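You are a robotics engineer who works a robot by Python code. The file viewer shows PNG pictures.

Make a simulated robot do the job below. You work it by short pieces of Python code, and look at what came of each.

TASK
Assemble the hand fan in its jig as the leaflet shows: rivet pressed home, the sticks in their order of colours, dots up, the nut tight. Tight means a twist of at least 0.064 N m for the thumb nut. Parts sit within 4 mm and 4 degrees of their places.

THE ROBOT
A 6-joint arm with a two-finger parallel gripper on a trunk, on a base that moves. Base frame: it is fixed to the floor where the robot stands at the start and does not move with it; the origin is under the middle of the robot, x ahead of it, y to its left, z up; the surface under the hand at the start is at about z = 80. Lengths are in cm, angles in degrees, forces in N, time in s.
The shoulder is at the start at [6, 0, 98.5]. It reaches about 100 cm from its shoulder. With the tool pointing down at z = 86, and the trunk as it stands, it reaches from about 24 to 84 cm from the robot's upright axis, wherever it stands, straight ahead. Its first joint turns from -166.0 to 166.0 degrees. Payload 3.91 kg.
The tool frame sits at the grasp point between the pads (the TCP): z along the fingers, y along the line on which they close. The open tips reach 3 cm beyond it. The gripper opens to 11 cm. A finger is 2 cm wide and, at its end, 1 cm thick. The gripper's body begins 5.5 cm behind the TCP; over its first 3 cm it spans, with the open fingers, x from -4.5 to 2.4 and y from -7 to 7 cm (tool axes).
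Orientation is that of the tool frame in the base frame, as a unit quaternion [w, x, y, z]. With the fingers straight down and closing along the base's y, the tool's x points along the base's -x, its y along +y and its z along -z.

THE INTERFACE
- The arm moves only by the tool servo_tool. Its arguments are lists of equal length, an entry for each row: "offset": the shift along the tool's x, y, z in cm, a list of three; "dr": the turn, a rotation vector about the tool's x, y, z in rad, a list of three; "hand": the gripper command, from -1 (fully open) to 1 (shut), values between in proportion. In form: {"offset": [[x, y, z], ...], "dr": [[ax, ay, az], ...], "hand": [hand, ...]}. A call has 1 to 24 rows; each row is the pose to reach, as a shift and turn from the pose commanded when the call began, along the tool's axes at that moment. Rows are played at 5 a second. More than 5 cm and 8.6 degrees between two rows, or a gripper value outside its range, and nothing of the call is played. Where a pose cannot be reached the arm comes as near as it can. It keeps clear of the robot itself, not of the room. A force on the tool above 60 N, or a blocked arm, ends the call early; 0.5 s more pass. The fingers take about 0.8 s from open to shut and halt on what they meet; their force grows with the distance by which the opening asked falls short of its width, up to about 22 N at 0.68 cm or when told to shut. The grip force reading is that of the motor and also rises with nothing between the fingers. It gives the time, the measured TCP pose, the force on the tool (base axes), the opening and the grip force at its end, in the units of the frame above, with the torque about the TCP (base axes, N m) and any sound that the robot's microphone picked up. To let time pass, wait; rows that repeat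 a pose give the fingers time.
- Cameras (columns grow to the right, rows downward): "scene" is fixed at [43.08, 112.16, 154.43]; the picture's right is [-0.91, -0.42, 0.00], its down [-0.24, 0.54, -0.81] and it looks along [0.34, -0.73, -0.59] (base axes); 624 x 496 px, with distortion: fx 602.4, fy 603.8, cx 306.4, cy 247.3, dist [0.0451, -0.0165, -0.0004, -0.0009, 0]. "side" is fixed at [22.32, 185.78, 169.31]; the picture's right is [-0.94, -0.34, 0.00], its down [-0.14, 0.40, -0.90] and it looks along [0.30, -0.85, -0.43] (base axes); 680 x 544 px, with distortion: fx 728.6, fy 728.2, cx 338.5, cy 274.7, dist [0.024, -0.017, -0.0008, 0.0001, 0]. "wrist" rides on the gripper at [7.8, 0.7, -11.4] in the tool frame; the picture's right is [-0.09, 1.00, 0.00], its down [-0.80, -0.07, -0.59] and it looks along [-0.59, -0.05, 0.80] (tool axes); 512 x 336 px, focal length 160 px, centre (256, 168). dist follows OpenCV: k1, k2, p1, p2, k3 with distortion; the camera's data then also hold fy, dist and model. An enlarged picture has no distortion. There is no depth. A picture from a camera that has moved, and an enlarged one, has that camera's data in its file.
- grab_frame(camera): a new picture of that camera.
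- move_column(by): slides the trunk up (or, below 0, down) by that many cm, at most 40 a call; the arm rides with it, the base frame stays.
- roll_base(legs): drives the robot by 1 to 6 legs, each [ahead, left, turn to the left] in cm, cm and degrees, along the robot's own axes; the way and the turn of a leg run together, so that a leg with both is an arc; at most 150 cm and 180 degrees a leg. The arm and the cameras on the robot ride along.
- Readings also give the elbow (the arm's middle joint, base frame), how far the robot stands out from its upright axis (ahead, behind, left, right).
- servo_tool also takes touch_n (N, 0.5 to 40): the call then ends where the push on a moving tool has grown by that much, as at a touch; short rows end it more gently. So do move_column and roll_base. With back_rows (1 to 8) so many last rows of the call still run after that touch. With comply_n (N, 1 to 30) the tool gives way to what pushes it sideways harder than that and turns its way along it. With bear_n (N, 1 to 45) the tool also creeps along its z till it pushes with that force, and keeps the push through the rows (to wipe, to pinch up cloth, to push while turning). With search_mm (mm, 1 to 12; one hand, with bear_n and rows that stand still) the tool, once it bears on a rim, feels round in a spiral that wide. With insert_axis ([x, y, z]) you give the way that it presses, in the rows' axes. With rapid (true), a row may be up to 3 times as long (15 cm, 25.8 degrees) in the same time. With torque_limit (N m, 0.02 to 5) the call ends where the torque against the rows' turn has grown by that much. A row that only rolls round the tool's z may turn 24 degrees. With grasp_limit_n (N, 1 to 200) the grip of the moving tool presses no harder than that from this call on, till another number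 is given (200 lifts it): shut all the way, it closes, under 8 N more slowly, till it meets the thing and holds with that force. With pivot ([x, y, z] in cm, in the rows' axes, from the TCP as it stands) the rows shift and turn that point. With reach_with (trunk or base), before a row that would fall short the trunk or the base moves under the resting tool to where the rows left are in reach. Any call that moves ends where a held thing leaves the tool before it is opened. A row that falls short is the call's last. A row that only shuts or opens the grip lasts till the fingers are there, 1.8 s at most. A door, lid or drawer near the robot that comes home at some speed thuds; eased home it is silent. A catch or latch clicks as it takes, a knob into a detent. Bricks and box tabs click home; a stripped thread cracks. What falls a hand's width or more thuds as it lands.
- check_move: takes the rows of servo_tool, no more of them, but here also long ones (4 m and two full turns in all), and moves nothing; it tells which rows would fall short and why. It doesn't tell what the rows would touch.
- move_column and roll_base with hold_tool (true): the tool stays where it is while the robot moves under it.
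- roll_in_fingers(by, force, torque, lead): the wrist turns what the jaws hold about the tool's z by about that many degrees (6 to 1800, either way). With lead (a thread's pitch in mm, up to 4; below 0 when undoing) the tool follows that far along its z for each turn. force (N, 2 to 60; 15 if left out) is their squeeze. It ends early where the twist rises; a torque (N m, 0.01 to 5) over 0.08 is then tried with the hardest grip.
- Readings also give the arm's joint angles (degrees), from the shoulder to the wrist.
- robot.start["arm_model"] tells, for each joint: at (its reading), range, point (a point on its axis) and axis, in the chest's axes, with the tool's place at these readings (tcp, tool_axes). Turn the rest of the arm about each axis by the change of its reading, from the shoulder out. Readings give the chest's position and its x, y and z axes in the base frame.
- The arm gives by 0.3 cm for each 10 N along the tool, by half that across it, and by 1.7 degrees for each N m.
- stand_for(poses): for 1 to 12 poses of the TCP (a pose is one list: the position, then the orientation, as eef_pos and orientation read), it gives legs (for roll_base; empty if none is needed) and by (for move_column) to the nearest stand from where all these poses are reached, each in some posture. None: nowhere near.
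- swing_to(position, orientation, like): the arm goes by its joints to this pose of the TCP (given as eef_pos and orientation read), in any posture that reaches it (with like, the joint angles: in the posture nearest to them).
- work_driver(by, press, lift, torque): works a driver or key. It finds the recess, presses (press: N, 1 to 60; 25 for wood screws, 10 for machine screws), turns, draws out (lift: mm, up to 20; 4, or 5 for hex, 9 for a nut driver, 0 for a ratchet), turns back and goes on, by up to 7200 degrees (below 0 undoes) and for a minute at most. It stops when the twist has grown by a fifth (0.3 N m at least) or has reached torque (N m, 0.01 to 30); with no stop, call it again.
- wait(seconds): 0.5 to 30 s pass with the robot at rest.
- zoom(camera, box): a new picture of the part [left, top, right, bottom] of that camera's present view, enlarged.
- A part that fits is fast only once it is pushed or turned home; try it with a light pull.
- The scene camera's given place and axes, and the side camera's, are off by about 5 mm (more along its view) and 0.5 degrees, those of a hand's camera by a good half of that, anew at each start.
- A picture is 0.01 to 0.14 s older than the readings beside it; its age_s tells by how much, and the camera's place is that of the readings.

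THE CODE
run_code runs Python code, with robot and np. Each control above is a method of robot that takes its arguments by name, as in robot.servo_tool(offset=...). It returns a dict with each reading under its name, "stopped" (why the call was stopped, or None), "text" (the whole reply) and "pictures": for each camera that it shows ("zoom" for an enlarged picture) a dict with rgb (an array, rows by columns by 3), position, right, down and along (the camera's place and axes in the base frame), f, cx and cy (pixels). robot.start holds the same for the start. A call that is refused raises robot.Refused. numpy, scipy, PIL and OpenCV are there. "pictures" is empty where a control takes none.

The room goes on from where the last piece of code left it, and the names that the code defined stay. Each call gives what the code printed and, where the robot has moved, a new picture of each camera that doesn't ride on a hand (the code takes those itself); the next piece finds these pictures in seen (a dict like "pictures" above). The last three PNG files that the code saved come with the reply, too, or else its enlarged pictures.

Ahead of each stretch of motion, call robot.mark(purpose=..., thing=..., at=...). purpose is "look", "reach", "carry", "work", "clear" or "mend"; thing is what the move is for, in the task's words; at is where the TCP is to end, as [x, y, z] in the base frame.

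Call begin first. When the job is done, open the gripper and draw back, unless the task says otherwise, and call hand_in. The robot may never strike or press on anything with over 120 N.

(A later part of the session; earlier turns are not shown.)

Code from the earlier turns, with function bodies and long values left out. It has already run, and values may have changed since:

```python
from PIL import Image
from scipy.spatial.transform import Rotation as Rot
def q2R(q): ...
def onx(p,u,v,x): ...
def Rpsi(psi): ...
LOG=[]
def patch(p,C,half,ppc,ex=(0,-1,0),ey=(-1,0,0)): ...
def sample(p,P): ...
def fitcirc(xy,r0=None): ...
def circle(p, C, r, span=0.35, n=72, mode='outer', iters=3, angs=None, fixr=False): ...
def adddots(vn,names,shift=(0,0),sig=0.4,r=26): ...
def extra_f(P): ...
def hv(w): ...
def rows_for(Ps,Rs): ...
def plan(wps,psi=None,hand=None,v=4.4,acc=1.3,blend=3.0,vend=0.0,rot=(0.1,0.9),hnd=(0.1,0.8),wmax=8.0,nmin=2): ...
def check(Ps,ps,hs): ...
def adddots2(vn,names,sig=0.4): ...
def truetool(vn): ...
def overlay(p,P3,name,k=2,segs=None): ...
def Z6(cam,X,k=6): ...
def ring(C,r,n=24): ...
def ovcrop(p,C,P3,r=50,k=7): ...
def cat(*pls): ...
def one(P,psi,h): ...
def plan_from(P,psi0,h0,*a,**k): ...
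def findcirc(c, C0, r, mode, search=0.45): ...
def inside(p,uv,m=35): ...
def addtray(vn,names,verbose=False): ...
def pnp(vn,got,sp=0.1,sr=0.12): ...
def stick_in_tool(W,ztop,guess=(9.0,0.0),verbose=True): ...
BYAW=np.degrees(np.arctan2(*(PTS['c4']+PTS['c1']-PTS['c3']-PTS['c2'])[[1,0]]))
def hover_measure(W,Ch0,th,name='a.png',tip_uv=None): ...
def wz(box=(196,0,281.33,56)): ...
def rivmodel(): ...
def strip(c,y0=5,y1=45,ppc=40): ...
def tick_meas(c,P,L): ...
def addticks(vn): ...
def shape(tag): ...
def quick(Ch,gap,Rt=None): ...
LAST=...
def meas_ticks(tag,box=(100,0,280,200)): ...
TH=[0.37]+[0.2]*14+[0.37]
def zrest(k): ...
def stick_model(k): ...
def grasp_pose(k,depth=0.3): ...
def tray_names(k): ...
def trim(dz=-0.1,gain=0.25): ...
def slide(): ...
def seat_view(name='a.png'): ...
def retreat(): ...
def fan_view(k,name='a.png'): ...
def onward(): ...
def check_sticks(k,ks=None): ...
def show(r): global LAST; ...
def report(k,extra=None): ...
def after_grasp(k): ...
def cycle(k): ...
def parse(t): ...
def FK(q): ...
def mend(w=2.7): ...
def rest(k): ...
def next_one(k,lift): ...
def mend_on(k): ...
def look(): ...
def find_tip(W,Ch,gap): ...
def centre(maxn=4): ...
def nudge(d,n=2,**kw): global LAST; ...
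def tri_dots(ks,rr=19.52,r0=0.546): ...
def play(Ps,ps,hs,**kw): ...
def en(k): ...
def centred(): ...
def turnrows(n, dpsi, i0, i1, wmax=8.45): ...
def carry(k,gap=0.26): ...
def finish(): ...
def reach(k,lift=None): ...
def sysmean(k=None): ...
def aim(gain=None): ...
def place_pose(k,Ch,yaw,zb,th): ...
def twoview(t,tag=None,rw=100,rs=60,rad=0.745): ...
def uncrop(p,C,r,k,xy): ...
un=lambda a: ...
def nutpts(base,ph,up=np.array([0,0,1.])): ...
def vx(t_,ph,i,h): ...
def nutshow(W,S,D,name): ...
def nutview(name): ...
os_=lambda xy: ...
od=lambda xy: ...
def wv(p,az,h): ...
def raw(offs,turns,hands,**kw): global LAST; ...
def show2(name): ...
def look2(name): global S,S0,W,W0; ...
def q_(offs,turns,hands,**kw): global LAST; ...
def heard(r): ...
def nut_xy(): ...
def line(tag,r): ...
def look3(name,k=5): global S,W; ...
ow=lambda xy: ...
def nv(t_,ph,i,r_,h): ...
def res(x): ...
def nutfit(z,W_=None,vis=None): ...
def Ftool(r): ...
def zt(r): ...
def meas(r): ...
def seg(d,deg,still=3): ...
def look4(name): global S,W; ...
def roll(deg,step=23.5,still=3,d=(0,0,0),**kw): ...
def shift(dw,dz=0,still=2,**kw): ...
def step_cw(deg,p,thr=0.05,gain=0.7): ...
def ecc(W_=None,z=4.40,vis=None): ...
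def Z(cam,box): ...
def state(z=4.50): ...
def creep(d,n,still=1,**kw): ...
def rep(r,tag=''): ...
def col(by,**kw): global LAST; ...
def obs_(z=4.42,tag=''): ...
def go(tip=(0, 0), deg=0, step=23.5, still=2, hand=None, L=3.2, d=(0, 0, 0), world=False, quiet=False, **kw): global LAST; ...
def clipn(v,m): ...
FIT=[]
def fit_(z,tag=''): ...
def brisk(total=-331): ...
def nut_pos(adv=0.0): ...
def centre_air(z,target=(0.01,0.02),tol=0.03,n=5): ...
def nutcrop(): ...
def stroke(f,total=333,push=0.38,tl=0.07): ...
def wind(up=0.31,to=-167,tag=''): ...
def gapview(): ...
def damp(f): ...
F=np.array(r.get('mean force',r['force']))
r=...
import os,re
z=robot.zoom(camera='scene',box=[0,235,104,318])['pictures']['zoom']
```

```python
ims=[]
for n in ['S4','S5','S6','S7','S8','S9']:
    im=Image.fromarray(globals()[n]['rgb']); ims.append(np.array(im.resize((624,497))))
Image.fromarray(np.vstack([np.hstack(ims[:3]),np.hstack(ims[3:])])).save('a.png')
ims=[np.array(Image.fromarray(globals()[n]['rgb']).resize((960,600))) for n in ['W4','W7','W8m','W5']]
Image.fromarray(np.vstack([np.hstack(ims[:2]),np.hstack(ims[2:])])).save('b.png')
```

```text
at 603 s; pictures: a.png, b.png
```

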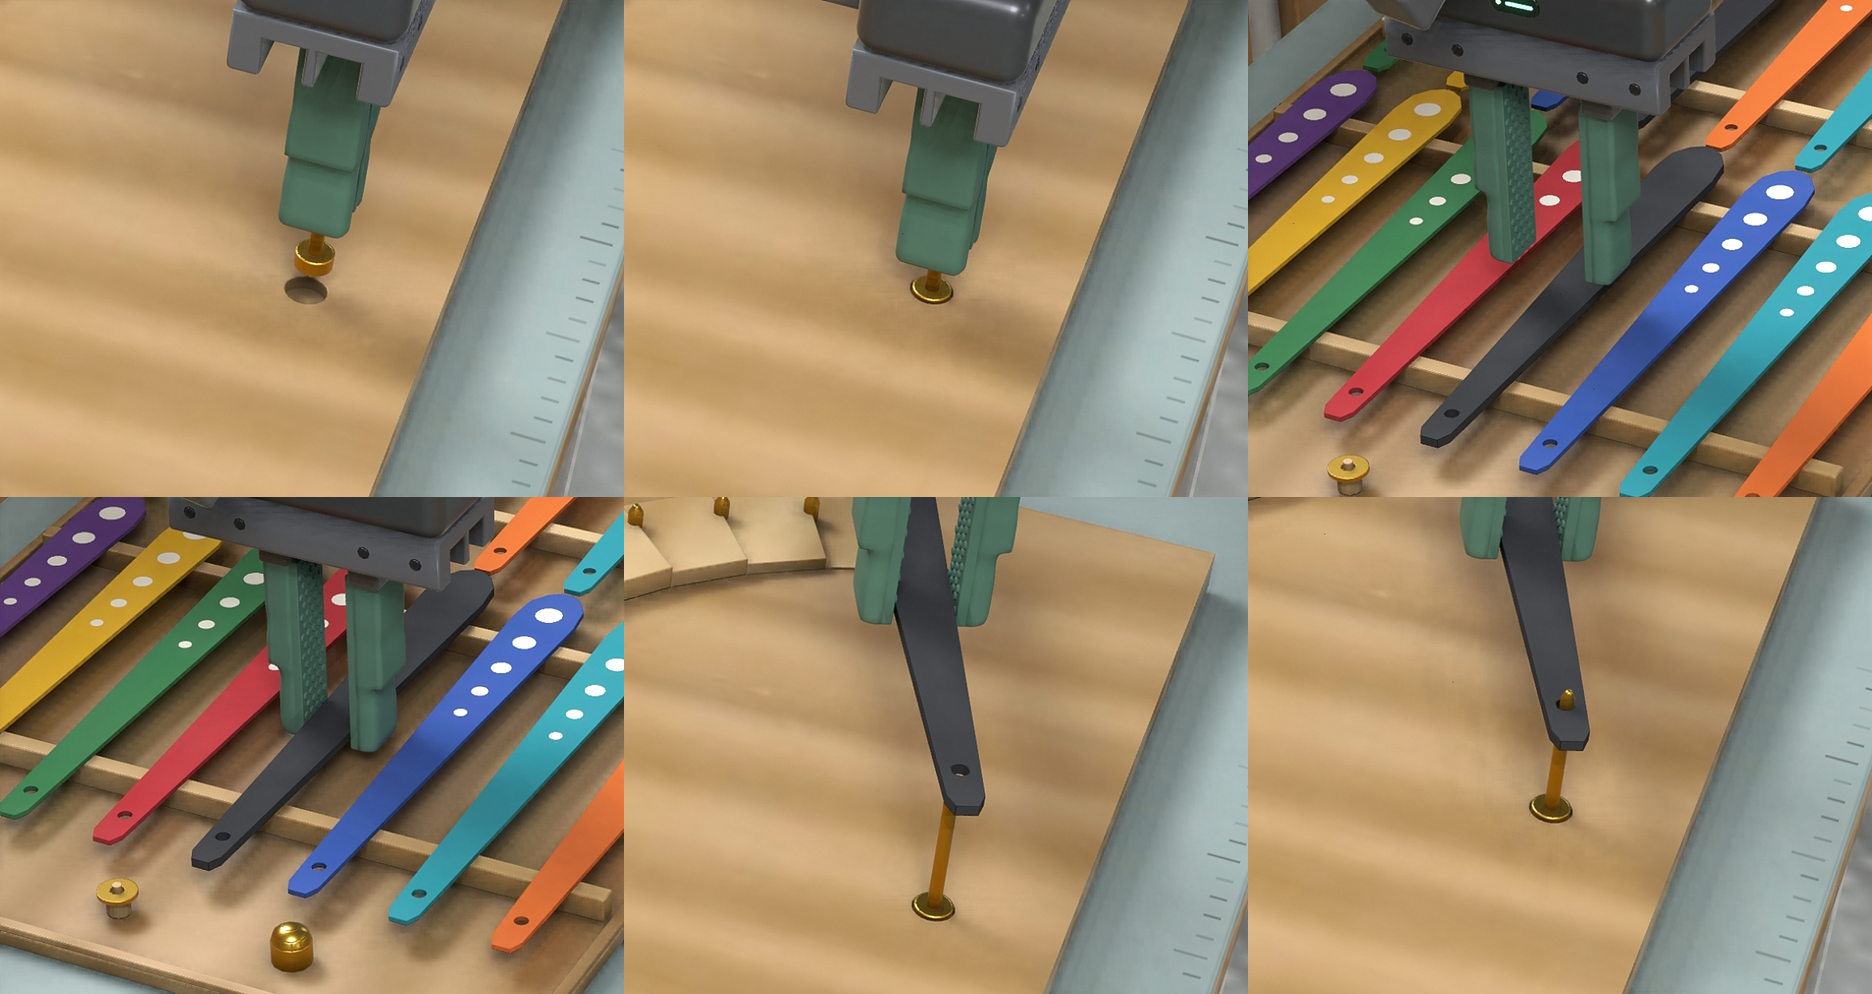

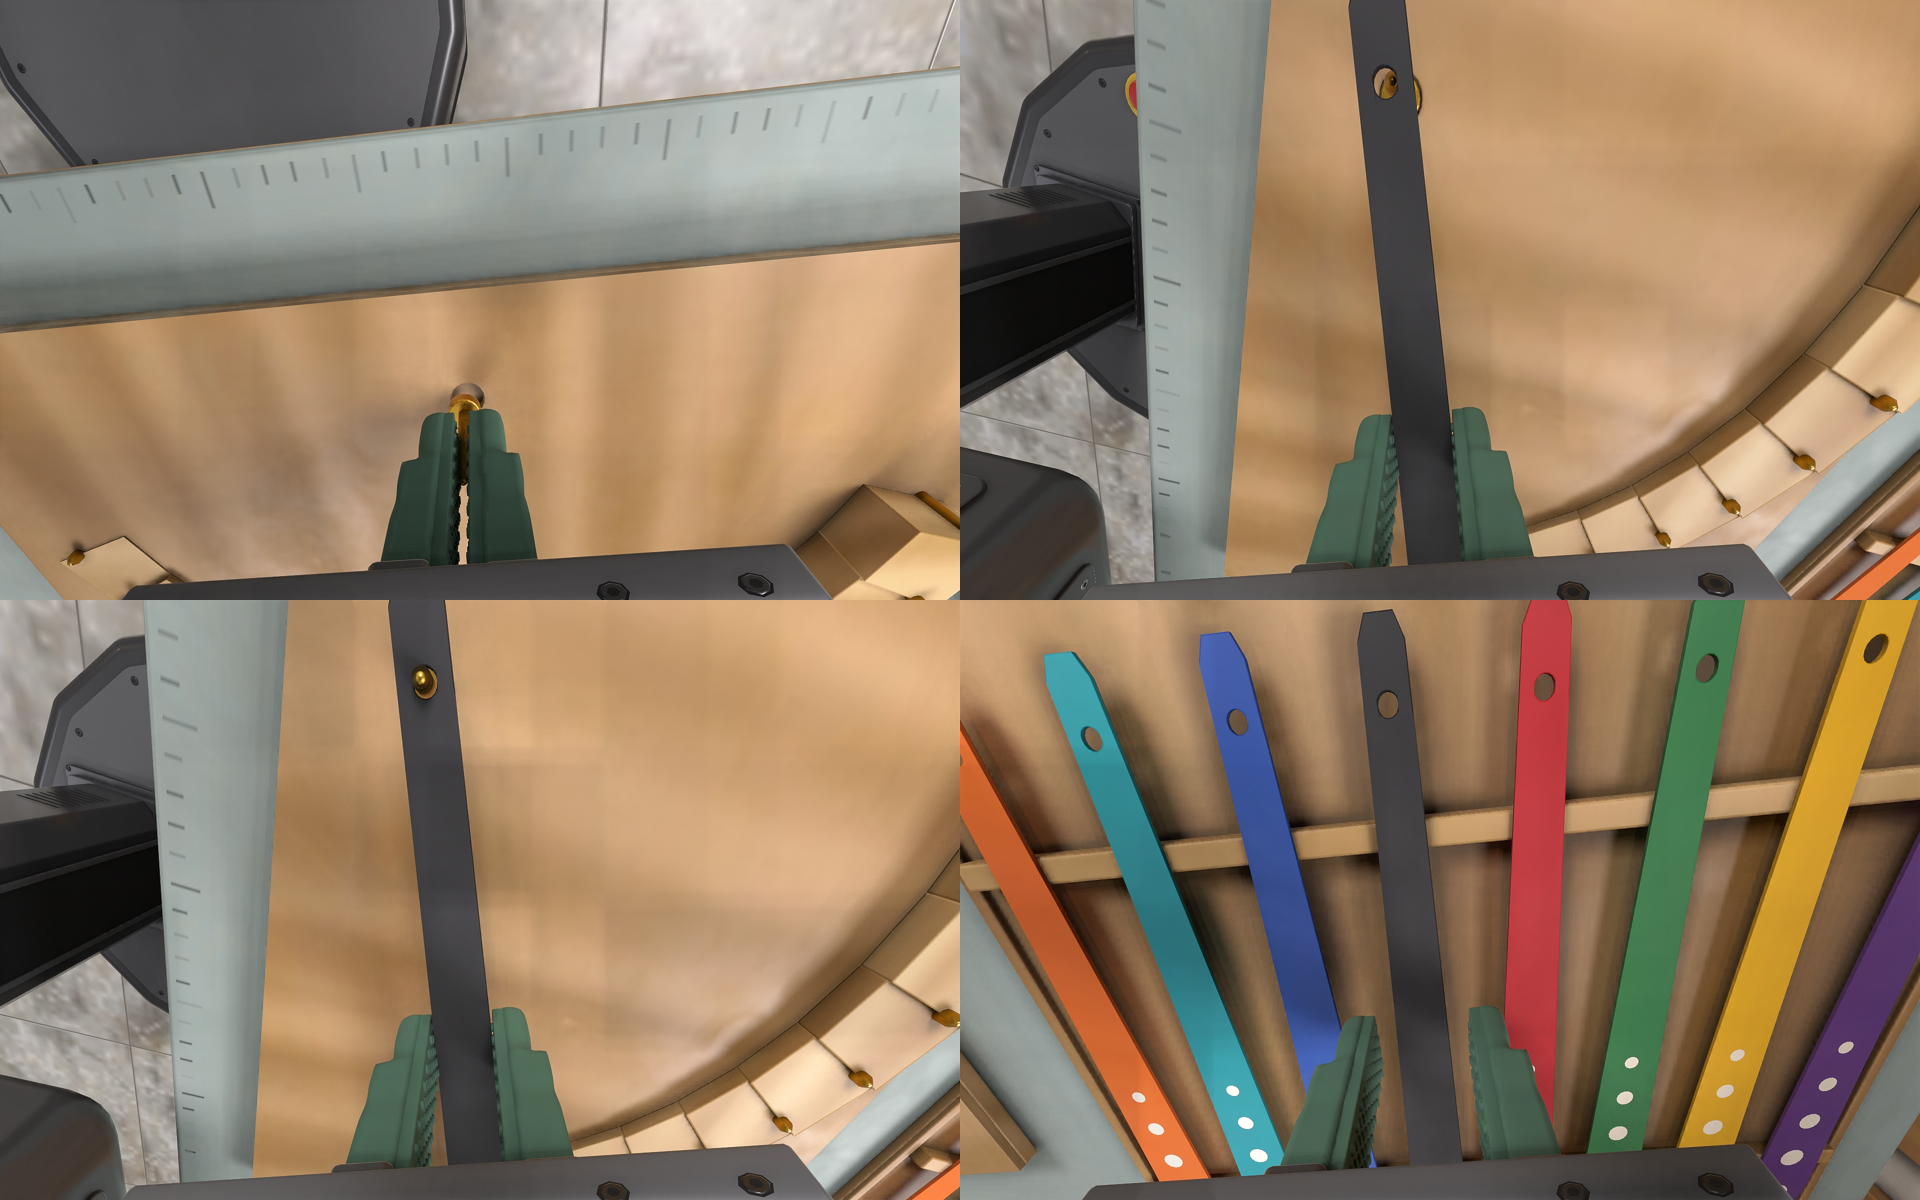

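```python
def ln(t):
    g=lambda k:(re.search(r'(?:^|\n)'+k+r': (.*)',t) or [0,''])[1]
    ja=g('joint angles'); j6=ja.split(',')[-1].strip(' ]') if ja else ''
    st=t.split('\n')[-1][:40] if 'stopped' in t else ''
    return '%s j6 %s eef %s F %s mF %s T %s op %s gf %s %s %s'%(g('time_s'),j6,g('eef_pos'),g('force'),g('mean force'),g('ft_torque'),g('opening'),g('grip_force'),g('heard').upper(),st)
for t in LOG:
    m=re.search(r'time_s: ([\d.]+)',t)
    if m and (296<float(m.group(1))<372 or 425<float(m.group(1))<442 or 478<float(m.group(1))<512): print(ln(t))
```

```text
-0.5] mF  T [-0.04, 0.01, -0.04] op 1.38 gf 22.0  
305.1 j6 -37.8 eef [57.25, 26.4, 89.37] F [0.6, -0.1, -0.3] mF  T [0.0, -0.02, 0.02] op 1.38 gf 22.2  
307.1 j6 -37.5 eef [57.23, 26.2, 88.93] F [0.0, -0.8, 1.2] mF  T [0.02, -0.01, 0.03] op 1.38 gf 22.1 POP stopped in row 7: the force on the tool 
308.0 j6 -37.8 eef [57.23, 26.19, 88.88] F [0.1, 0.7, 10.3] mF [-0.11, 0.55, 9.52] T [-0.02, 0.01, 0.01] op 1.38 gf 22.3  
309.0 j6 -37.6 eef [57.29, 26.27, 88.63] F [-0.7, 0.4, 13.1] mF [0.21, 0.02, 13.35] T [0.0, -0.02, -0.01] op 1.37 gf 22.1  
311.9 j6 142.3 eef [57.3, 26.27, 88.62] F [-0.4, 0.3, 5.5] mF  T [0.03, 0.06, 0.02] op 1.37 gf 22.1  
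312.5 j6 142.1 eef [57.49, 26.27, 88.73] F [-1.5, 0.2, -1.1] mF  T [0.02, 0.06, 0.01] op 1.37 gf 22.2  
313.6 j6 143.0 eef [57.16, 26.38, 88.53] F [0.3, -0.5, 10.8] mF  T [-0.09, -0.02, 0.01] op 1.37 gf 21.7  
316.1 j6 90.7 eef [57.24, 26.34, 88.08] F [-1.9, -1.5, 11.3] mF  T [0.12, 0.03, 0.0] op 1.95 gf 0.0  
316.9 j6 90.6 eef [57.22, 26.34, 88.04] F [-1.6, -0.4, 27.0] mF  T [0.15, -0.03, -0.02] op 1.95 gf 0.0  
319.9 j6 90.6 eef [57.23, 26.26, 90.08] F [-0.4, -1.1, 27.1] mF  T [-0.04, 0.04, 0.01] op 0.0 gf 17.3  
322.9 j6 -135.6 eef [57.38, 26.3, 90.13] F [-0.1, -0.5, 29.0] mF  T [0.02, 0.01, -0.05] op 0.0 gf 17.4 SNAP 
326.5 j6 164.1 eef [57.22, 26.34, 90.11] F [0.1, -0.2, 26.1] mF  T [0.05, 0.11, -0.03] op 0.0 gf 16.8 POP 
330.0 j6 -155.8 eef [57.32, 26.35, 90.18] F [2.0, -1.0, 29.7] mF  T [0.05, -0.02, -0.04] op 0.0 gf 16.9 SNAP 
330.6 j6 -155.9 eef [57.34, 26.36, 90.19] F [-0.4, -1.1, 9.6] mF  T [0.0, 0.03, -0.02] op 0.0 gf 17.3  
334.7 j6 169.2 eef [57.29, 26.36, 90.12] F [-0.2, -0.2, 5.1] mF  T [-0.02, 0.02, 0.02] op 0.0 gf 16.6 POP 
336.3 j6 168.6 eef [57.29, 26.3, 90.12] F [0.5, -0.2, 4.1] mF  T [0.02, -0.01, 0.01] op 0.0 gf 17.3  
337.5 j6 166.2 eef [57.34, 26.33, 90.12] F [-0.1, -0.4, 4.0] mF  T [-0.01, -0.03, -0.01] op 0.0 gf 17.7  
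339.0 j6 161.9 eef [57.33, 26.32, 90.12] F [-0.4, -0.9, 4.6] mF  T [0.01, 0.02, 0.0] op 0.0 gf 17.3  
340.5 j6 155.3 eef [57.23, 26.42, 90.18] F [-0.1, -0.5, 5.0] mF  T [-0.01, 0.01, 0.0] op 0.0 gf 17.3  
341.7 j6 136.4 eef [57.19, 26.38, 90.18] F [0.0, -0.1, 6.7] mF  T [0.0, 0.03, 0.02] op 0.0 gf 17.5  
343.2 j6 115.2 eef [57.23, 26.37, 90.18] F [0.6, -0.2, 7.0] mF  T [-0.03, 0.03, 0.01] op 0.0 gf 17.5  
345.9 j6 90.7 eef [57.3, 26.38, 87.85] F [-1.9, -0.8, 37.4] mF  T [0.16, 0.0, -0.07] op 1.92 gf 0.1  
346.7 j6 91.7 eef [57.25, 26.4, 87.83] F [1.4, -3.4, 53.8] mF  T [0.15, -0.11, -0.06] op 1.93 gf 0.1  
352.1 j6 -166.4 eef [57.19, 26.25, 90.18] F [-2.1, -2.0, 31.4] mF  T [-0.03, 0.08, -0.01] op 0.0 gf 17.5 SNAP 
354.2 j6 -166.3 eef [57.35, 26.21, 88.5] F [-0.3, 0.0, -1.1] mF  T [0.0, 0.02, -0.02] op 2.3 gf 0.0  
354.7 j6 -166.3 eef [57.42, 26.56, 88.49] F [0.3, 0.0, -0.1] mF  T [0.0, 0.01, 0.01] op 2.3 gf 0.0  
357.1 j6 -166.2 eef [57.45, 26.54, 88.46] F [-0.7, -0.3, 1.9] mF [-0.23, 0.04, 0.43] T [-0.01, 0.01, 0.02] op 1.46 gf 1.6  
358.4 j6 -120.5 eef [57.44, 26.39, 88.59] F [-0.4, 0.2, 0.4] mF [0.26, -0.46, 0.1] T [-0.02, -0.04, -0.01] op 1.47 gf 1.7 POP 
361.8 j6 -48.9 eef [57.25, 26.44, 89.96] F [0.4, -0.4, 39.7] mF  T [0.03, 0.01, 0.01] op 0.82 gf 3.2  
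362.7 j6 -71.1 eef [57.4, 26.36, 90.02] F [-0.8, -0.2, 36.1] mF [-0.49, -0.11, 37.83] T [-0.02, 0.03, -0.01] op 1.04 gf 7.3  
363.8 j6 -92.8 eef [57.43, 26.34, 89.98] F [-0.1, 0.0, 36.8] mF [-0.76, -0.05, 36.67] T [-0.02, 0.0, 0.02] op 1.14 gf 10.8  
365.0 j6 -113.2 eef [57.25, 26.39, 89.52] F [0.1, -0.3, 27.0] mF [-0.16, -0.59, 28.37] T [-0.07, -0.02, -0.02] op 1.36 gf 22.0  
365.9 j6 -136.8 eef [57.25, 26.38, 89.52] F [-0.3, -0.6, 29.0] mF [0.17, -0.77, 28.09] T [-0.05, -0.05, 0.0] op 1.35 gf 22.1  
366.9 j6 -158.6 eef [57.25, 26.38, 89.51] F [0.1, -0.5, 28.5] mF [0.19, -0.5, 27.55] T [-0.05, -0.04, -0.04] op 1.35 gf 22.2  
370.6 j6 5.8 eef [57.24, 26.5, 89.13] F [-0.5, 0.4, 13.8] mF  T [-0.04, 0.0, 0.04] op 1.4 gf 21.9  
371.6 j6 -25.7 eef [57.2, 26.45, 89.14] F [-0.2, -0.8, 13.4] mF [-0.11, -0.16, 13.05] T [0.01, -0.03, -0.03] op 1.35 gf 22.0  
425.9 j6 -155.8 eef [57.37, 26.36, 90.13] F [-0.8, -0.9, 34.3] mF  T [-0.11, -0.01, 0.02] op 0.0 gf 15.8  
426.8 j6 -156.3 eef [57.31, 26.25, 90.31] F [0.2, -0.8, -0.6] mF  T [0.04, 0.01, 0.0] op 0.0 gf 15.5  
428.2 j6 -47.5 eef [57.33, 26.29, 90.31] F [0.3, 0.5, 0.3] mF  T [0.01, -0.01, 0.02] op 0.0 gf 15.7  
429.6 j6 60.9 eef [57.31, 26.25, 90.36] F [-0.1, 0.1, 0.2] mF  T [0.02, -0.01, -0.01] op 0.0 gf 16.2  
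431.0 j6 169.0 eef [57.41, 26.43, 90.41] F [0.2, -0.2, -0.2] mF  T [-0.01, -0.01, -0.02] op 0.0 gf 16.4  
431.8 j6 169.1 eef [57.2, 26.39, 90.38] F [0.4, 0.3, 0.4] mF  T [-0.01, 0.02, 0.02] op 0.0 gf 15.9  
432.5 j6 169.2 eef [57.13, 26.22, 90.11] F [-0.7, 0.3, 30.5] mF  T [-0.04, -0.05, 0.0] op 0.0 gf 15.5  
436.4 j6 -165.0 eef [57.12, 26.33, 90.18] F [0.0, -1.2, 28.7] mF [0.13, -0.26, 28.2] T [-0.03, -0.02, 0.0] op 0.0 gf 15.4 SNAP 
437.5 j6 -145.1 eef [57.27, 26.4, 90.09] F [0.4, -0.8, 26.8] mF [0.56, -0.85, 27.73] T [-0.02, 0.02, 0.0] op 0.0 gf 16.1 POP 
439.4 j6 -169.5 eef [57.28, 26.43, 90.09] F [0.5, 0.0, 27.4] mF [0.16, -0.45, 27.83] T [-0.02, -0.06, -0.01] op 0.0 gf 15.9  
440.1 j6 -169.8 eef [57.23, 26.47, 90.18] F [-0.3, 1.0, -0.1] mF  T [0.02, 0.01, 0.02] op 0.0 gf 15.2  
440.8 j6 -169.8 eef [57.25, 26.4, 90.38] F [-0.2, 0.0, -0.3] mF [0.1, -0.11, 0.22] T [0.01, -0.02, -0.01] op 2.32 gf 0.1  
441.7 j6 -169.7 eef [57.22, 26.22, 88.78] F [-0.4, -0.4, 0.4] mF  T [0.0, 0.01, 0.0] op 2.32 gf 0.0  
481.6 j6 -164.1 eef [57.28, 26.28, 89.09] F [-0.4, -0.7, 12.3] mF [-0.09, -0.72, 12.84] T [-0.01, 0.02, -0.01] op 1.37 gf 22.1  
482.3 j6 -164.0 eef [57.18, 26.28, 89.38] F [0.0, 0.2, 0.6] mF  T [0.01, 0.0, 0.0] op 1.38 gf 22.3  
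482.8 j6 -164.1 eef [57.22, 26.38, 89.23] F [0.2, -0.2, 0.2] mF  T [-0.03, 0.01, 0.02] op 1.38 gf 21.8  
483.9 j6 -164.8 eef [57.26, 26.46, 89.17] F [0.3, -0.1, -0.6] mF [0.28, -0.33, -0.05] T [0.01, 0.0, 0.0] op 2.08 gf 0.0  
484.7 j6 -164.8 eef [57.17, 26.29, 90.62] F [0.2, 0.0, 0.1] mF  T [0.02, -0.03, -0.03] op 2.08 gf 0.1  
485.5 j6 -164.8 eef [57.17, 26.28, 89.24] F [0.3, -1.1, 0.0] mF  T [-0.01, -0.02, 0.02] op 2.08 gf 0.2  
486.7 j6 -164.7 eef [57.26, 26.35, 89.25] F [0.1, 0.1, 0.1] mF [-0.08, 0.0, 0.39] T [-0.02, 0.02, 0.04] op 1.37 gf 21.6  
487.4 j6 -164.7 eef [57.24, 26.28, 89.04] F [-0.3, 0.2, 10.8] mF  T [0.02, 0.02, -0.01] op 1.38 gf 22.6  
491.3 j6 168.1 eef [57.28, 26.39, 89.09] F [0.0, 0.0, 7.9] mF [-0.24, -0.44, 7.44] T [0.0, 0.07, 0.0] op 1.37 gf 22.2  
492.1 j6 168.1 eef [57.42, 26.4, 89.06] F [0.4, 0.7, 0.6] mF  T [0.03, 0.03, -0.04] op 2.2 gf 0.1  
493.2 j6 168.4 eef [57.22, 26.25, 89.01] F [0.0, 0.1, 1.1] mF [0.03, 0.7, 0.73] T [0.04, -0.03, -0.04] op 1.36 gf 21.9  
493.9 j6 168.2 eef [57.22, 26.23, 88.97] F [-1.1, -0.4, 10.1] mF  T [-0.02, 0.0, -0.01] op 1.36 gf 22.2  
497.7 j6 -167.3 eef [57.2, 26.26, 88.98] F [1.3, 0.4, 12.6] mF [1.28, 0.45, 13.24] T [-0.03, -0.06, -0.02] op 1.4 gf 21.9 SNAP 
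499.1 j6 -167.4 eef [57.24, 26.21, 89.0] F [0.5, -0.6, -0.2] mF [0.2, 0.24, 0.54] T [0.05, 0.01, 0.01] op 2.19 gf 0.0  
500.0 j6 -167.4 eef [57.28, 26.18, 90.84] F [0.0, -0.1, 0.1] mF  T [0.02, -0.01, 0.01] op 2.19 gf 0.0  
501.0 j6 -167.4 eef [57.25, 26.19, 90.26] F [-0.9, -0.1, -0.5] mF  T [0.01, 0.05, -0.02] op 0.01 gf 17.6  
502.1 j6 -159.8 eef [57.15, 26.31, 90.14] F [-0.4, -0.1, 2.6] mF [-0.08, 0.02, 1.45] T [-0.01, -0.02, 0.01] op 0.01 gf 16.8  
503.0 j6 -147.7 eef [57.18, 26.29, 90.14] F [-0.2, -0.8, 1.3] mF [-0.35, 0.41, 1.27] T [0.0, 0.03, -0.01] op 0.01 gf 17.9  
503.9 j6 -134.7 eef [57.33, 26.14, 90.16] F [-0.7, 0.0, 1.4] mF [-0.21, -0.09, 1.34] T [-0.01, 0.0, 0.0] op 0.01 gf 17.2  
504.8 j6 -115.1 eef [57.32, 26.14, 90.15] F [-0.2, 0.4, 1.1] mF [-0.17, 0.19, 1.41] T [0.01, 0.03, 0.0] op 0.01 gf 17.1 POP 
505.4 j6 -115.2 eef [57.35, 26.16, 90.12] F [-0.4, 0.8, 12.6] mF  T [0.05, -0.02, 0.01] op 0.01 gf 17.3  
507.0 j6 -167.1 eef [57.28, 26.31, 89.19] F [0.0, 0.3, -0.9] mF  T [0.0, 0.01, -0.01] op 2.21 gf 0.0
at 603 s; pictures: none, as the robot has not moved
```

```python
Rm=q2R(LAST['orientation']); ga=np.radians(BYAW+67.5); g=np.array([np.cos(ga),np.sin(ga),0]); gt=Rm.T@g
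ang=np.degrees(np.arctan2(-gt[0],gt[1])); ang=(ang+90)%180-90; print('turn to align',ang, 'tilt',np.degrees(Rm[:2,2]))
robot.mark(purpose='mend',thing='rivet',at=[57.27,26.35,89.95])
# straighten the tool on the way
zt=Rm.T@np.array([0,0,-1.0]); R0=Rot.from_rotvec(np.cross([0,0,1.0],zt))
rows=[([0,0,-0.25],np.zeros(3),hv(0.45)),([0,0,-0.42],np.zeros(3),hv(2.1))]
for a in (ang/2,ang,ang,ang): rows.append(([0,0,-0.42],(R0*Rot.from_rotvec([0,0,np.radians(a)])).as_rotvec(),hv(2.1)))
r=robot.servo_tool(offset=[x[0] for x in rows],dr=[list(map(float,x[1])) for x in rows],hand=[x[2] for x in rows]); LAST=r; LOG.append(r['text']); rep(r,'up')
f=fit_(r['eef_pos'][2]-85.40)
print(nut_pos(0.28))
look4('l4')
```

```text
turn to align 14.780963105689338 tilt [0.754 0.983]
t 604.7 up j6 89.5 F [-0.06, -0.27, -0.26] T [0.0, 0.0, 0.02] tilt [-0.2  -0.43] eef [57.3, 26.42, 90.06] open 2.04 [] 
    fit [ 0.05  -0.105 23.263  0.144] 
[-0.022  0.01 ]
at 605 s; pictures: scene, side, l4.png
```

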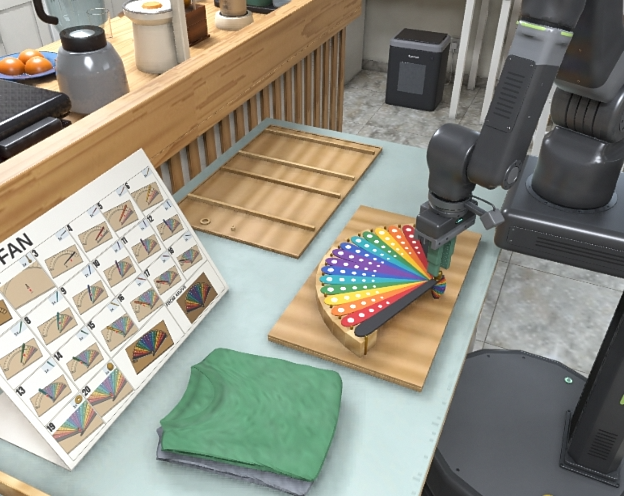

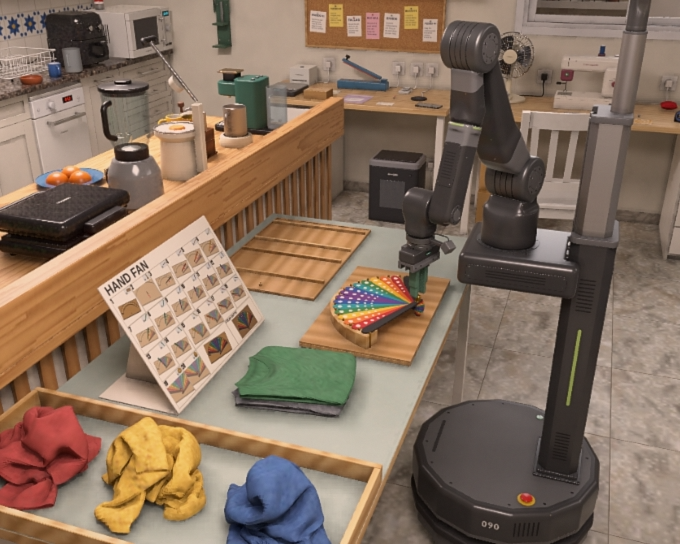

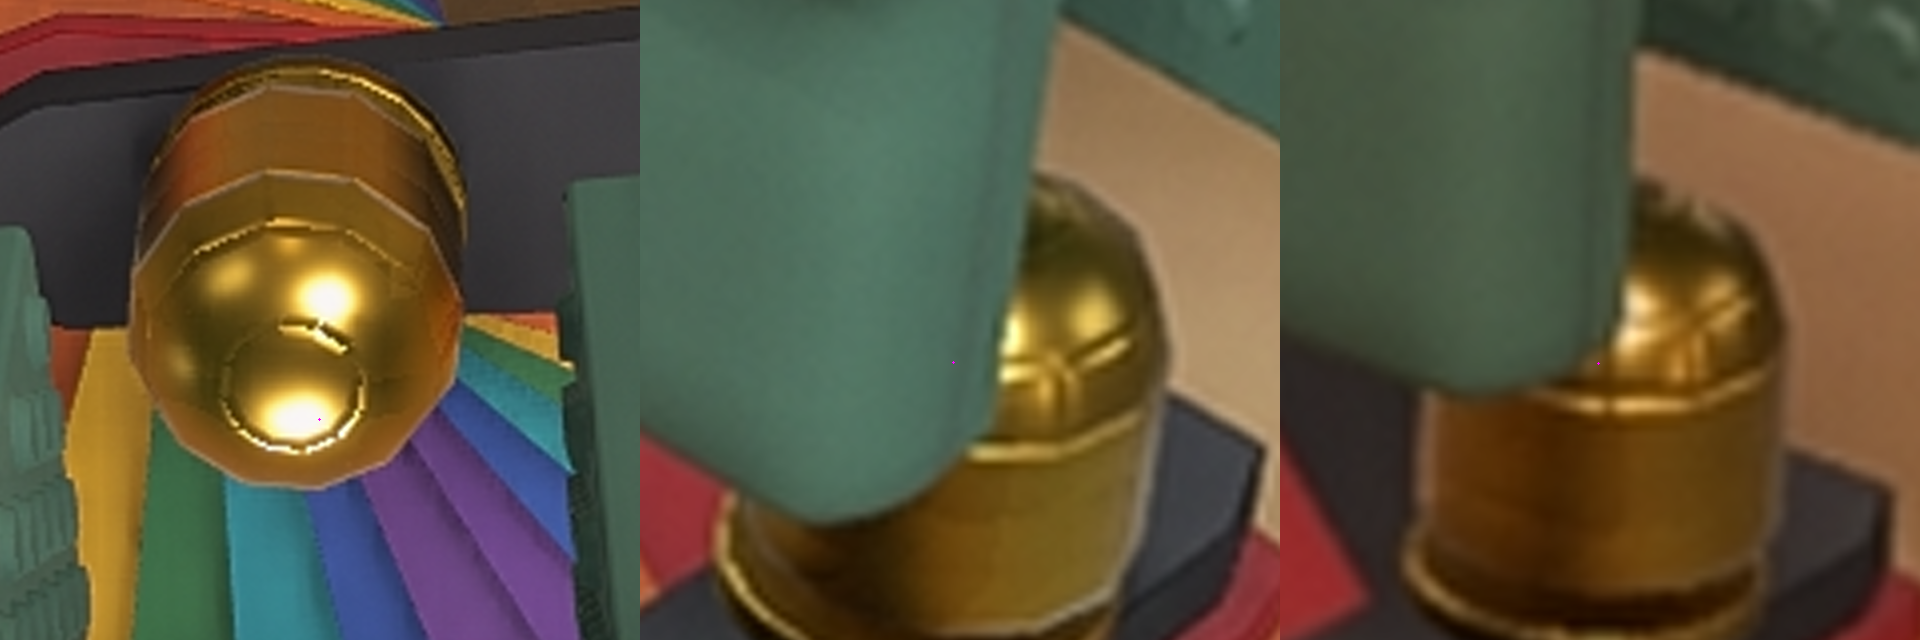

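```python
robot.mark(purpose='mend',thing='rivet',at=[57.27,26.35,88.25])
d=[0.04,-0.08]
r=q_([[d[0],d[1],0.5],[d[0],d[1],1.3],[d[0],d[1],1.78],[d[0],d[1],1.78],[d[0],d[1],1.78]],[0]*5,[hv(2.1)]*5); rep(r,'down')
f=fit_(r['eef_pos'][2]-85.45)
look4('l4'); Image.fromarray(FIT[-1]['vis']).save('a.png')
```

```text
t 605.8 down j6 89.2 F [-0.04, -0.19, -0.16] T [0.01, 0.03, 0.02] tilt [-0.18 -0.32] eef [57.33, 26.43, 88.16] open 2.04 [] 
    fit [ 0.204 -0.035 23.576  0.147]
at 606 s; pictures: scene, side, l4.png, a.png
```

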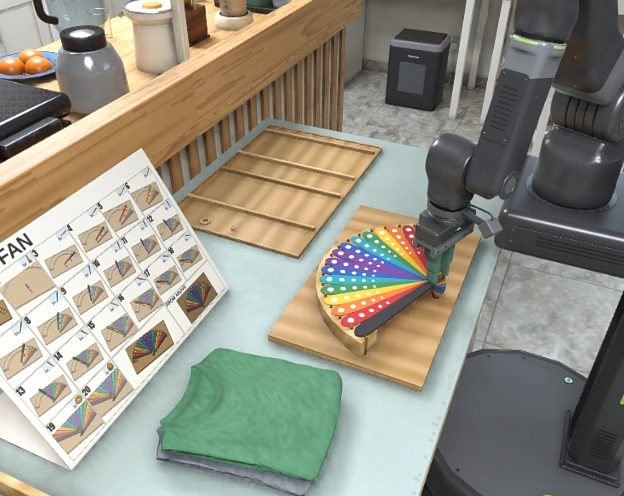

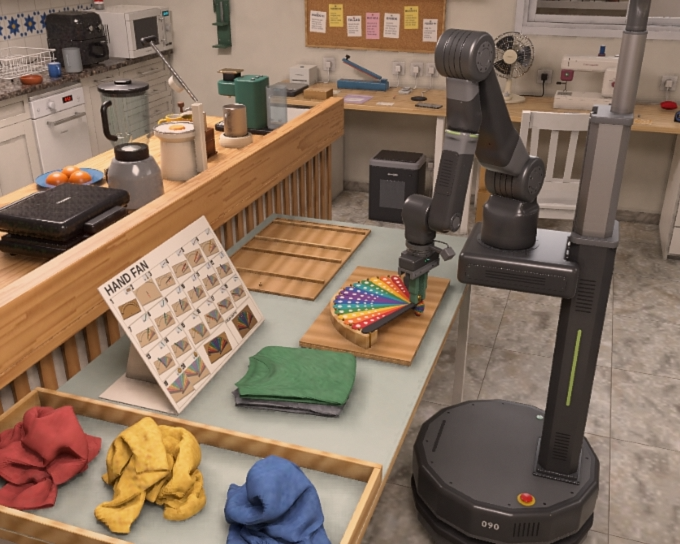

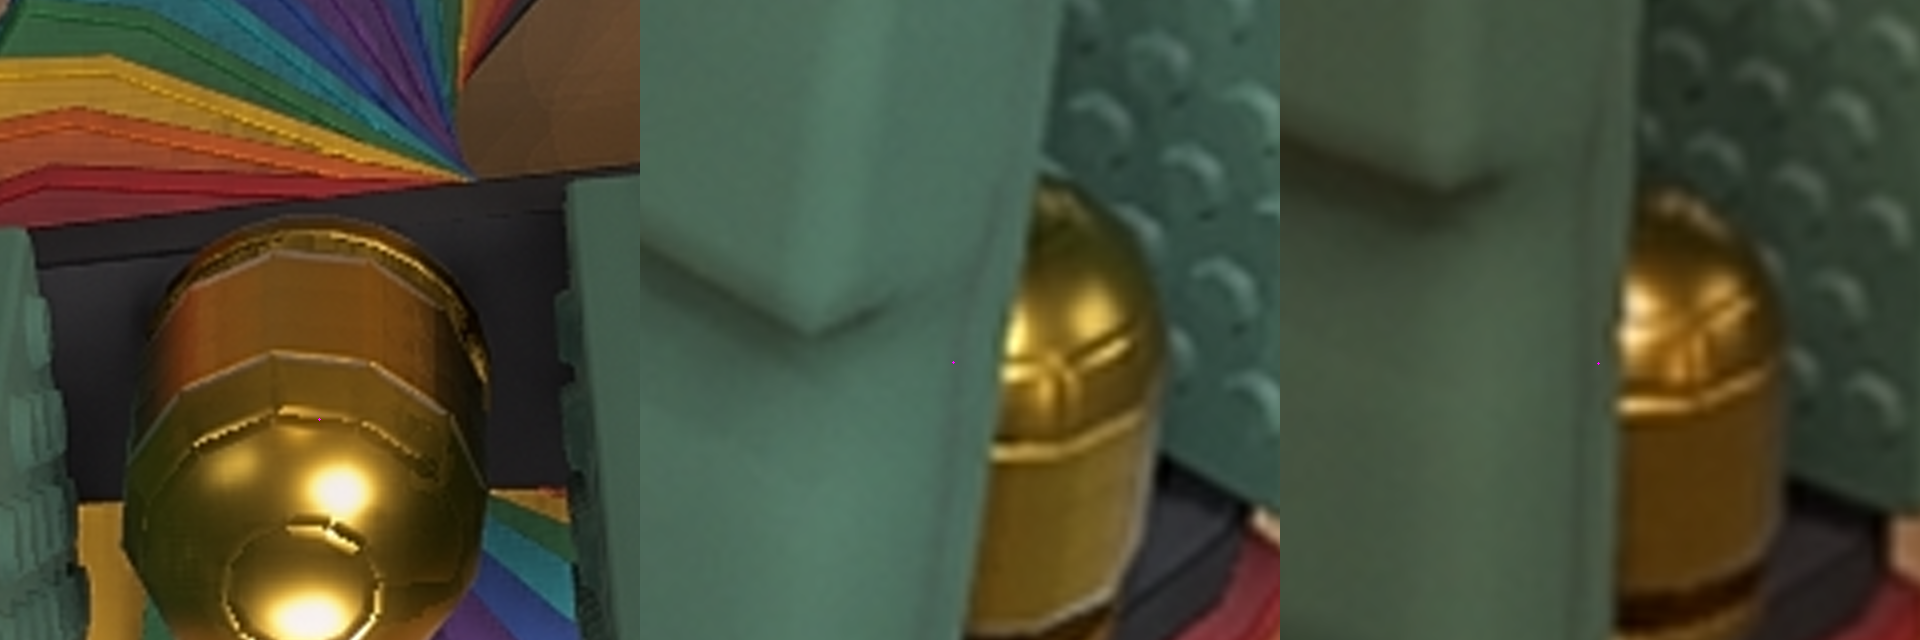

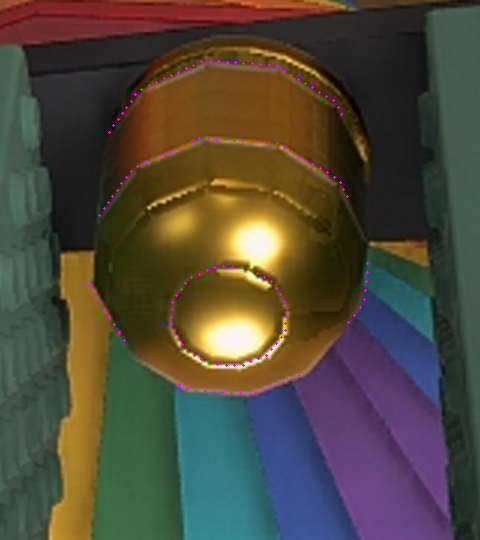

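```python
robot.mark(purpose='work',thing='rivet',at=[57.3,26.4,87.95])
r=q_([[0,0,0]]*3,[0]*3,[hv(1.6),1,1]); rep(r,'shut'); print(r['grip_force'])
look4('l4a')
r=q_([[0,0,0.25],[0,0,0.6],[0,0,0.95],[0,0,1.15],[0,0,1.15],[0,0,1.15]],[0]*6,[1]*6); rep(r,'press'); print(r['grip_force'])
look4('l4b')
```

```text
t 607.0 shut j6 87.8 F [0.12, -0.13, 0.3] T [0.0, 0.0, 0.01] tilt [-0.34  0.07] eef [57.33, 26.47, 88.11] open 1.4 [] 
21.6
t 608.3 press j6 89.6 F [2.61, -1.48, 32.58] T [0.08, -0.14, -0.03] tilt [0.02 0.11] eef [57.31, 26.37, 87.96] open 1.36 [] 
21.4
at 608 s; pictures: scene, side, l4a.png, l4b.png
```

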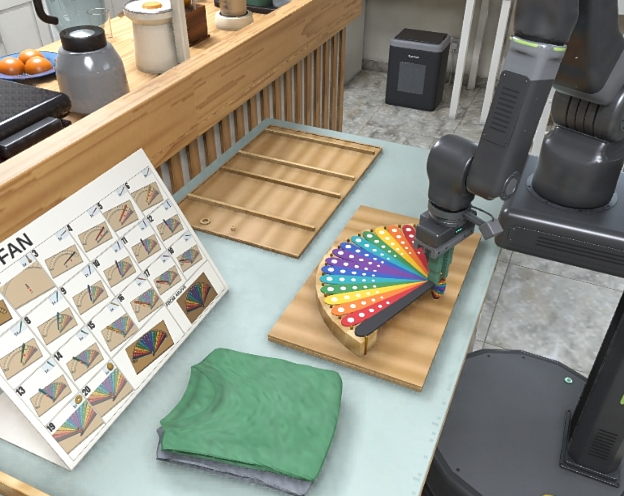

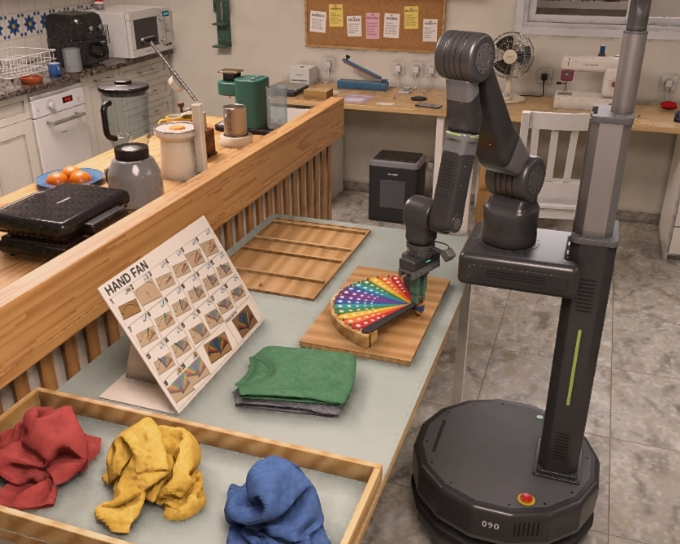

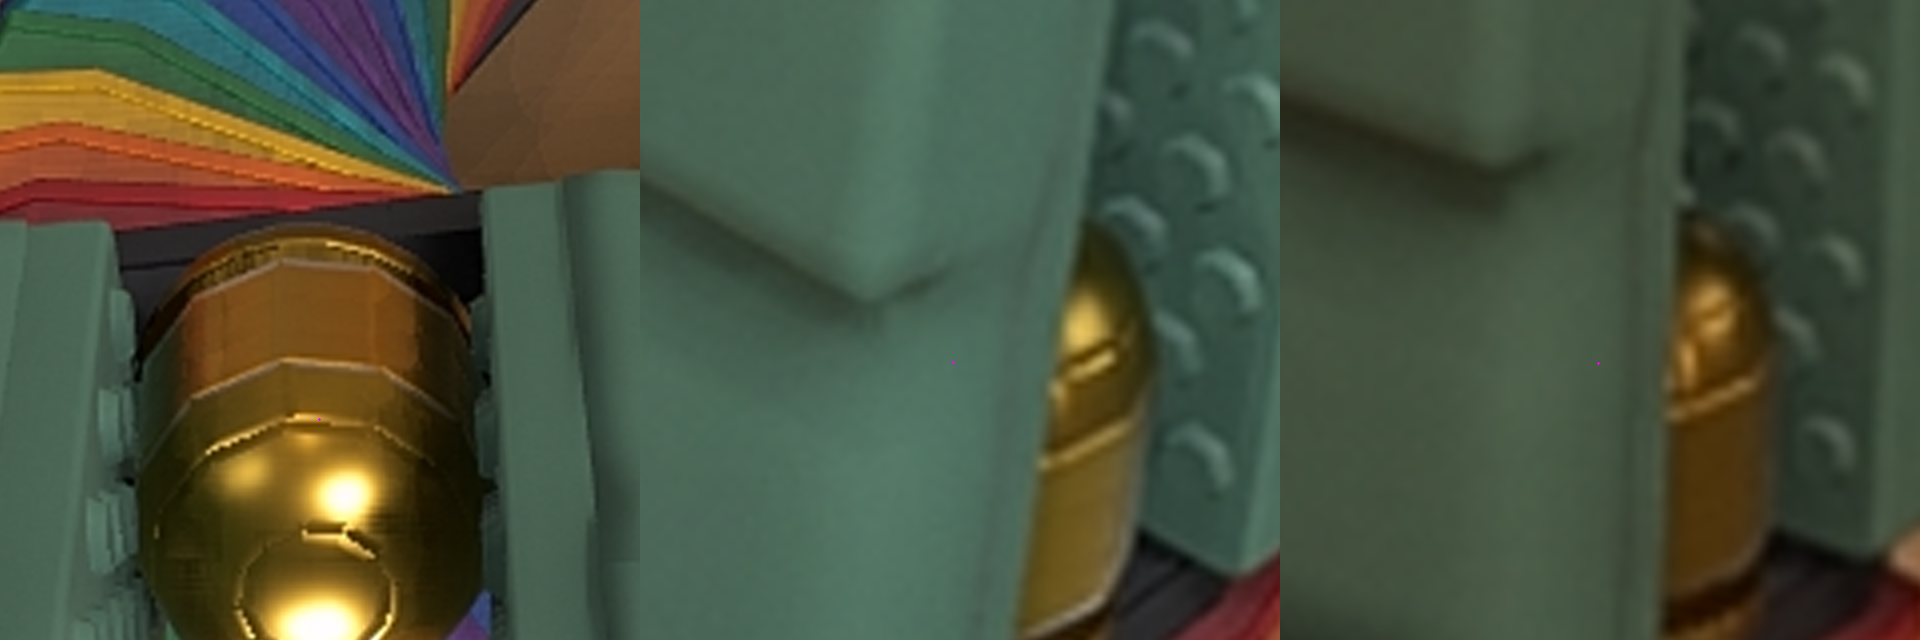

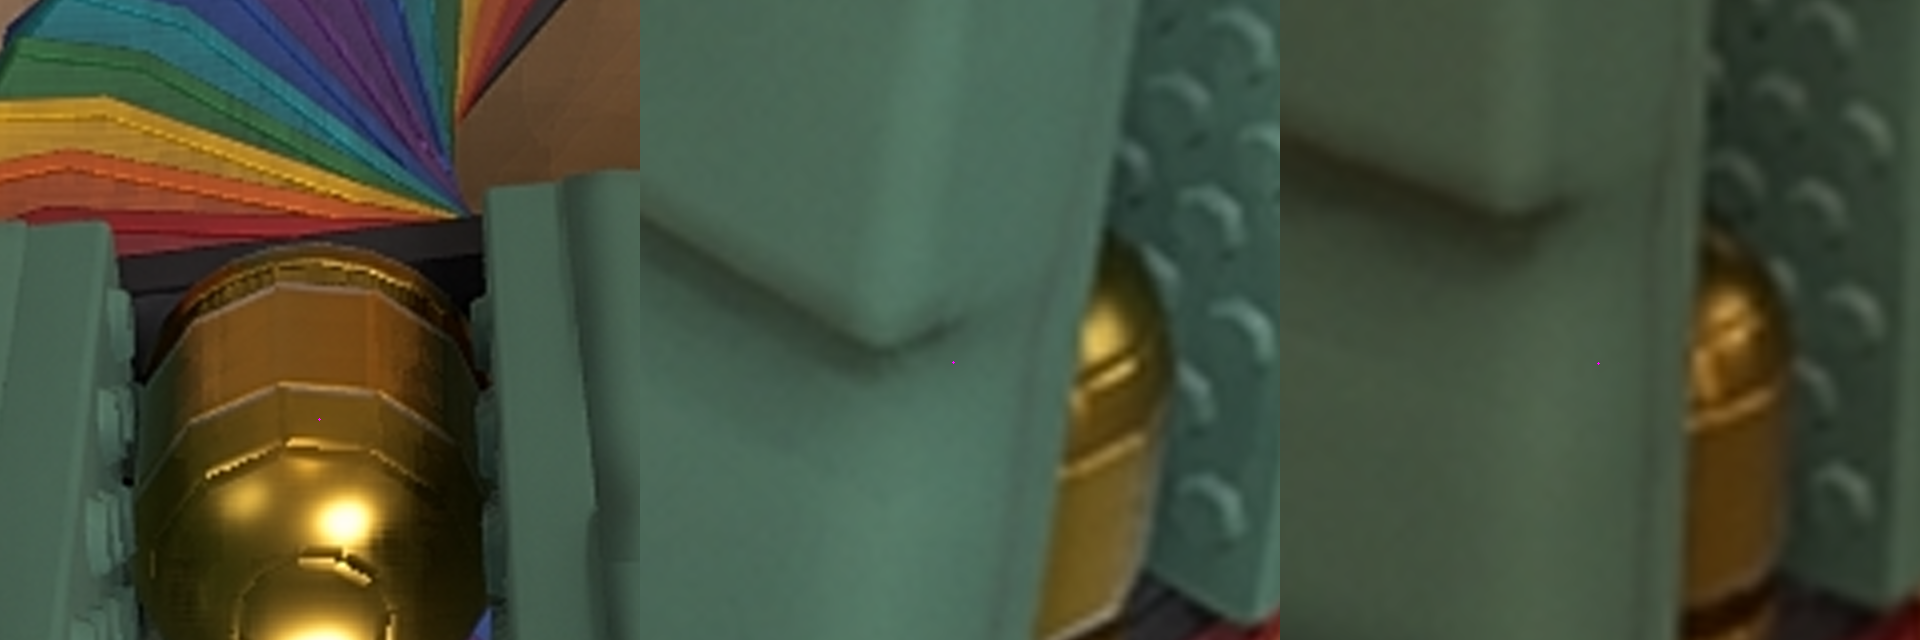

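```python
r=go(d=(0.04,-0.02,0.6),world=True,still=7,hand=1)
F=np.array(r.get('mean force',r['force']))
if r['stopped'] is None and not heard(r):
    u=-(F[2]-3.0)*0.0325
    r=q_([[0,0,u*0.55],[0,0,u],[0,0,u],[0,0,u]],[0]*4,[1]*4); rep(r,'ease'); print(r['grip_force'])
look4('l4b')
```

```text
t 610.0 tip [0. 0.] d [-0.045 -0.003  0.6  ] turn 0 j6 89.1 F [2.01, -0.11, 49.88] T [0.11, -0.11, -0.05] tilt [0.09 0.45] eef [57.28, 26.36, 87.93] open 1.36 [] 
t 610.9 ease j6 88.8 F [0.21, -0.78, 3.03] T [0.14, -0.09, 0.0] tilt [-0.22  0.04] eef [57.32, 26.38, 87.99] open 1.37 [] 
21.9
at 611 s; pictures: scene, side, l4b.png
```

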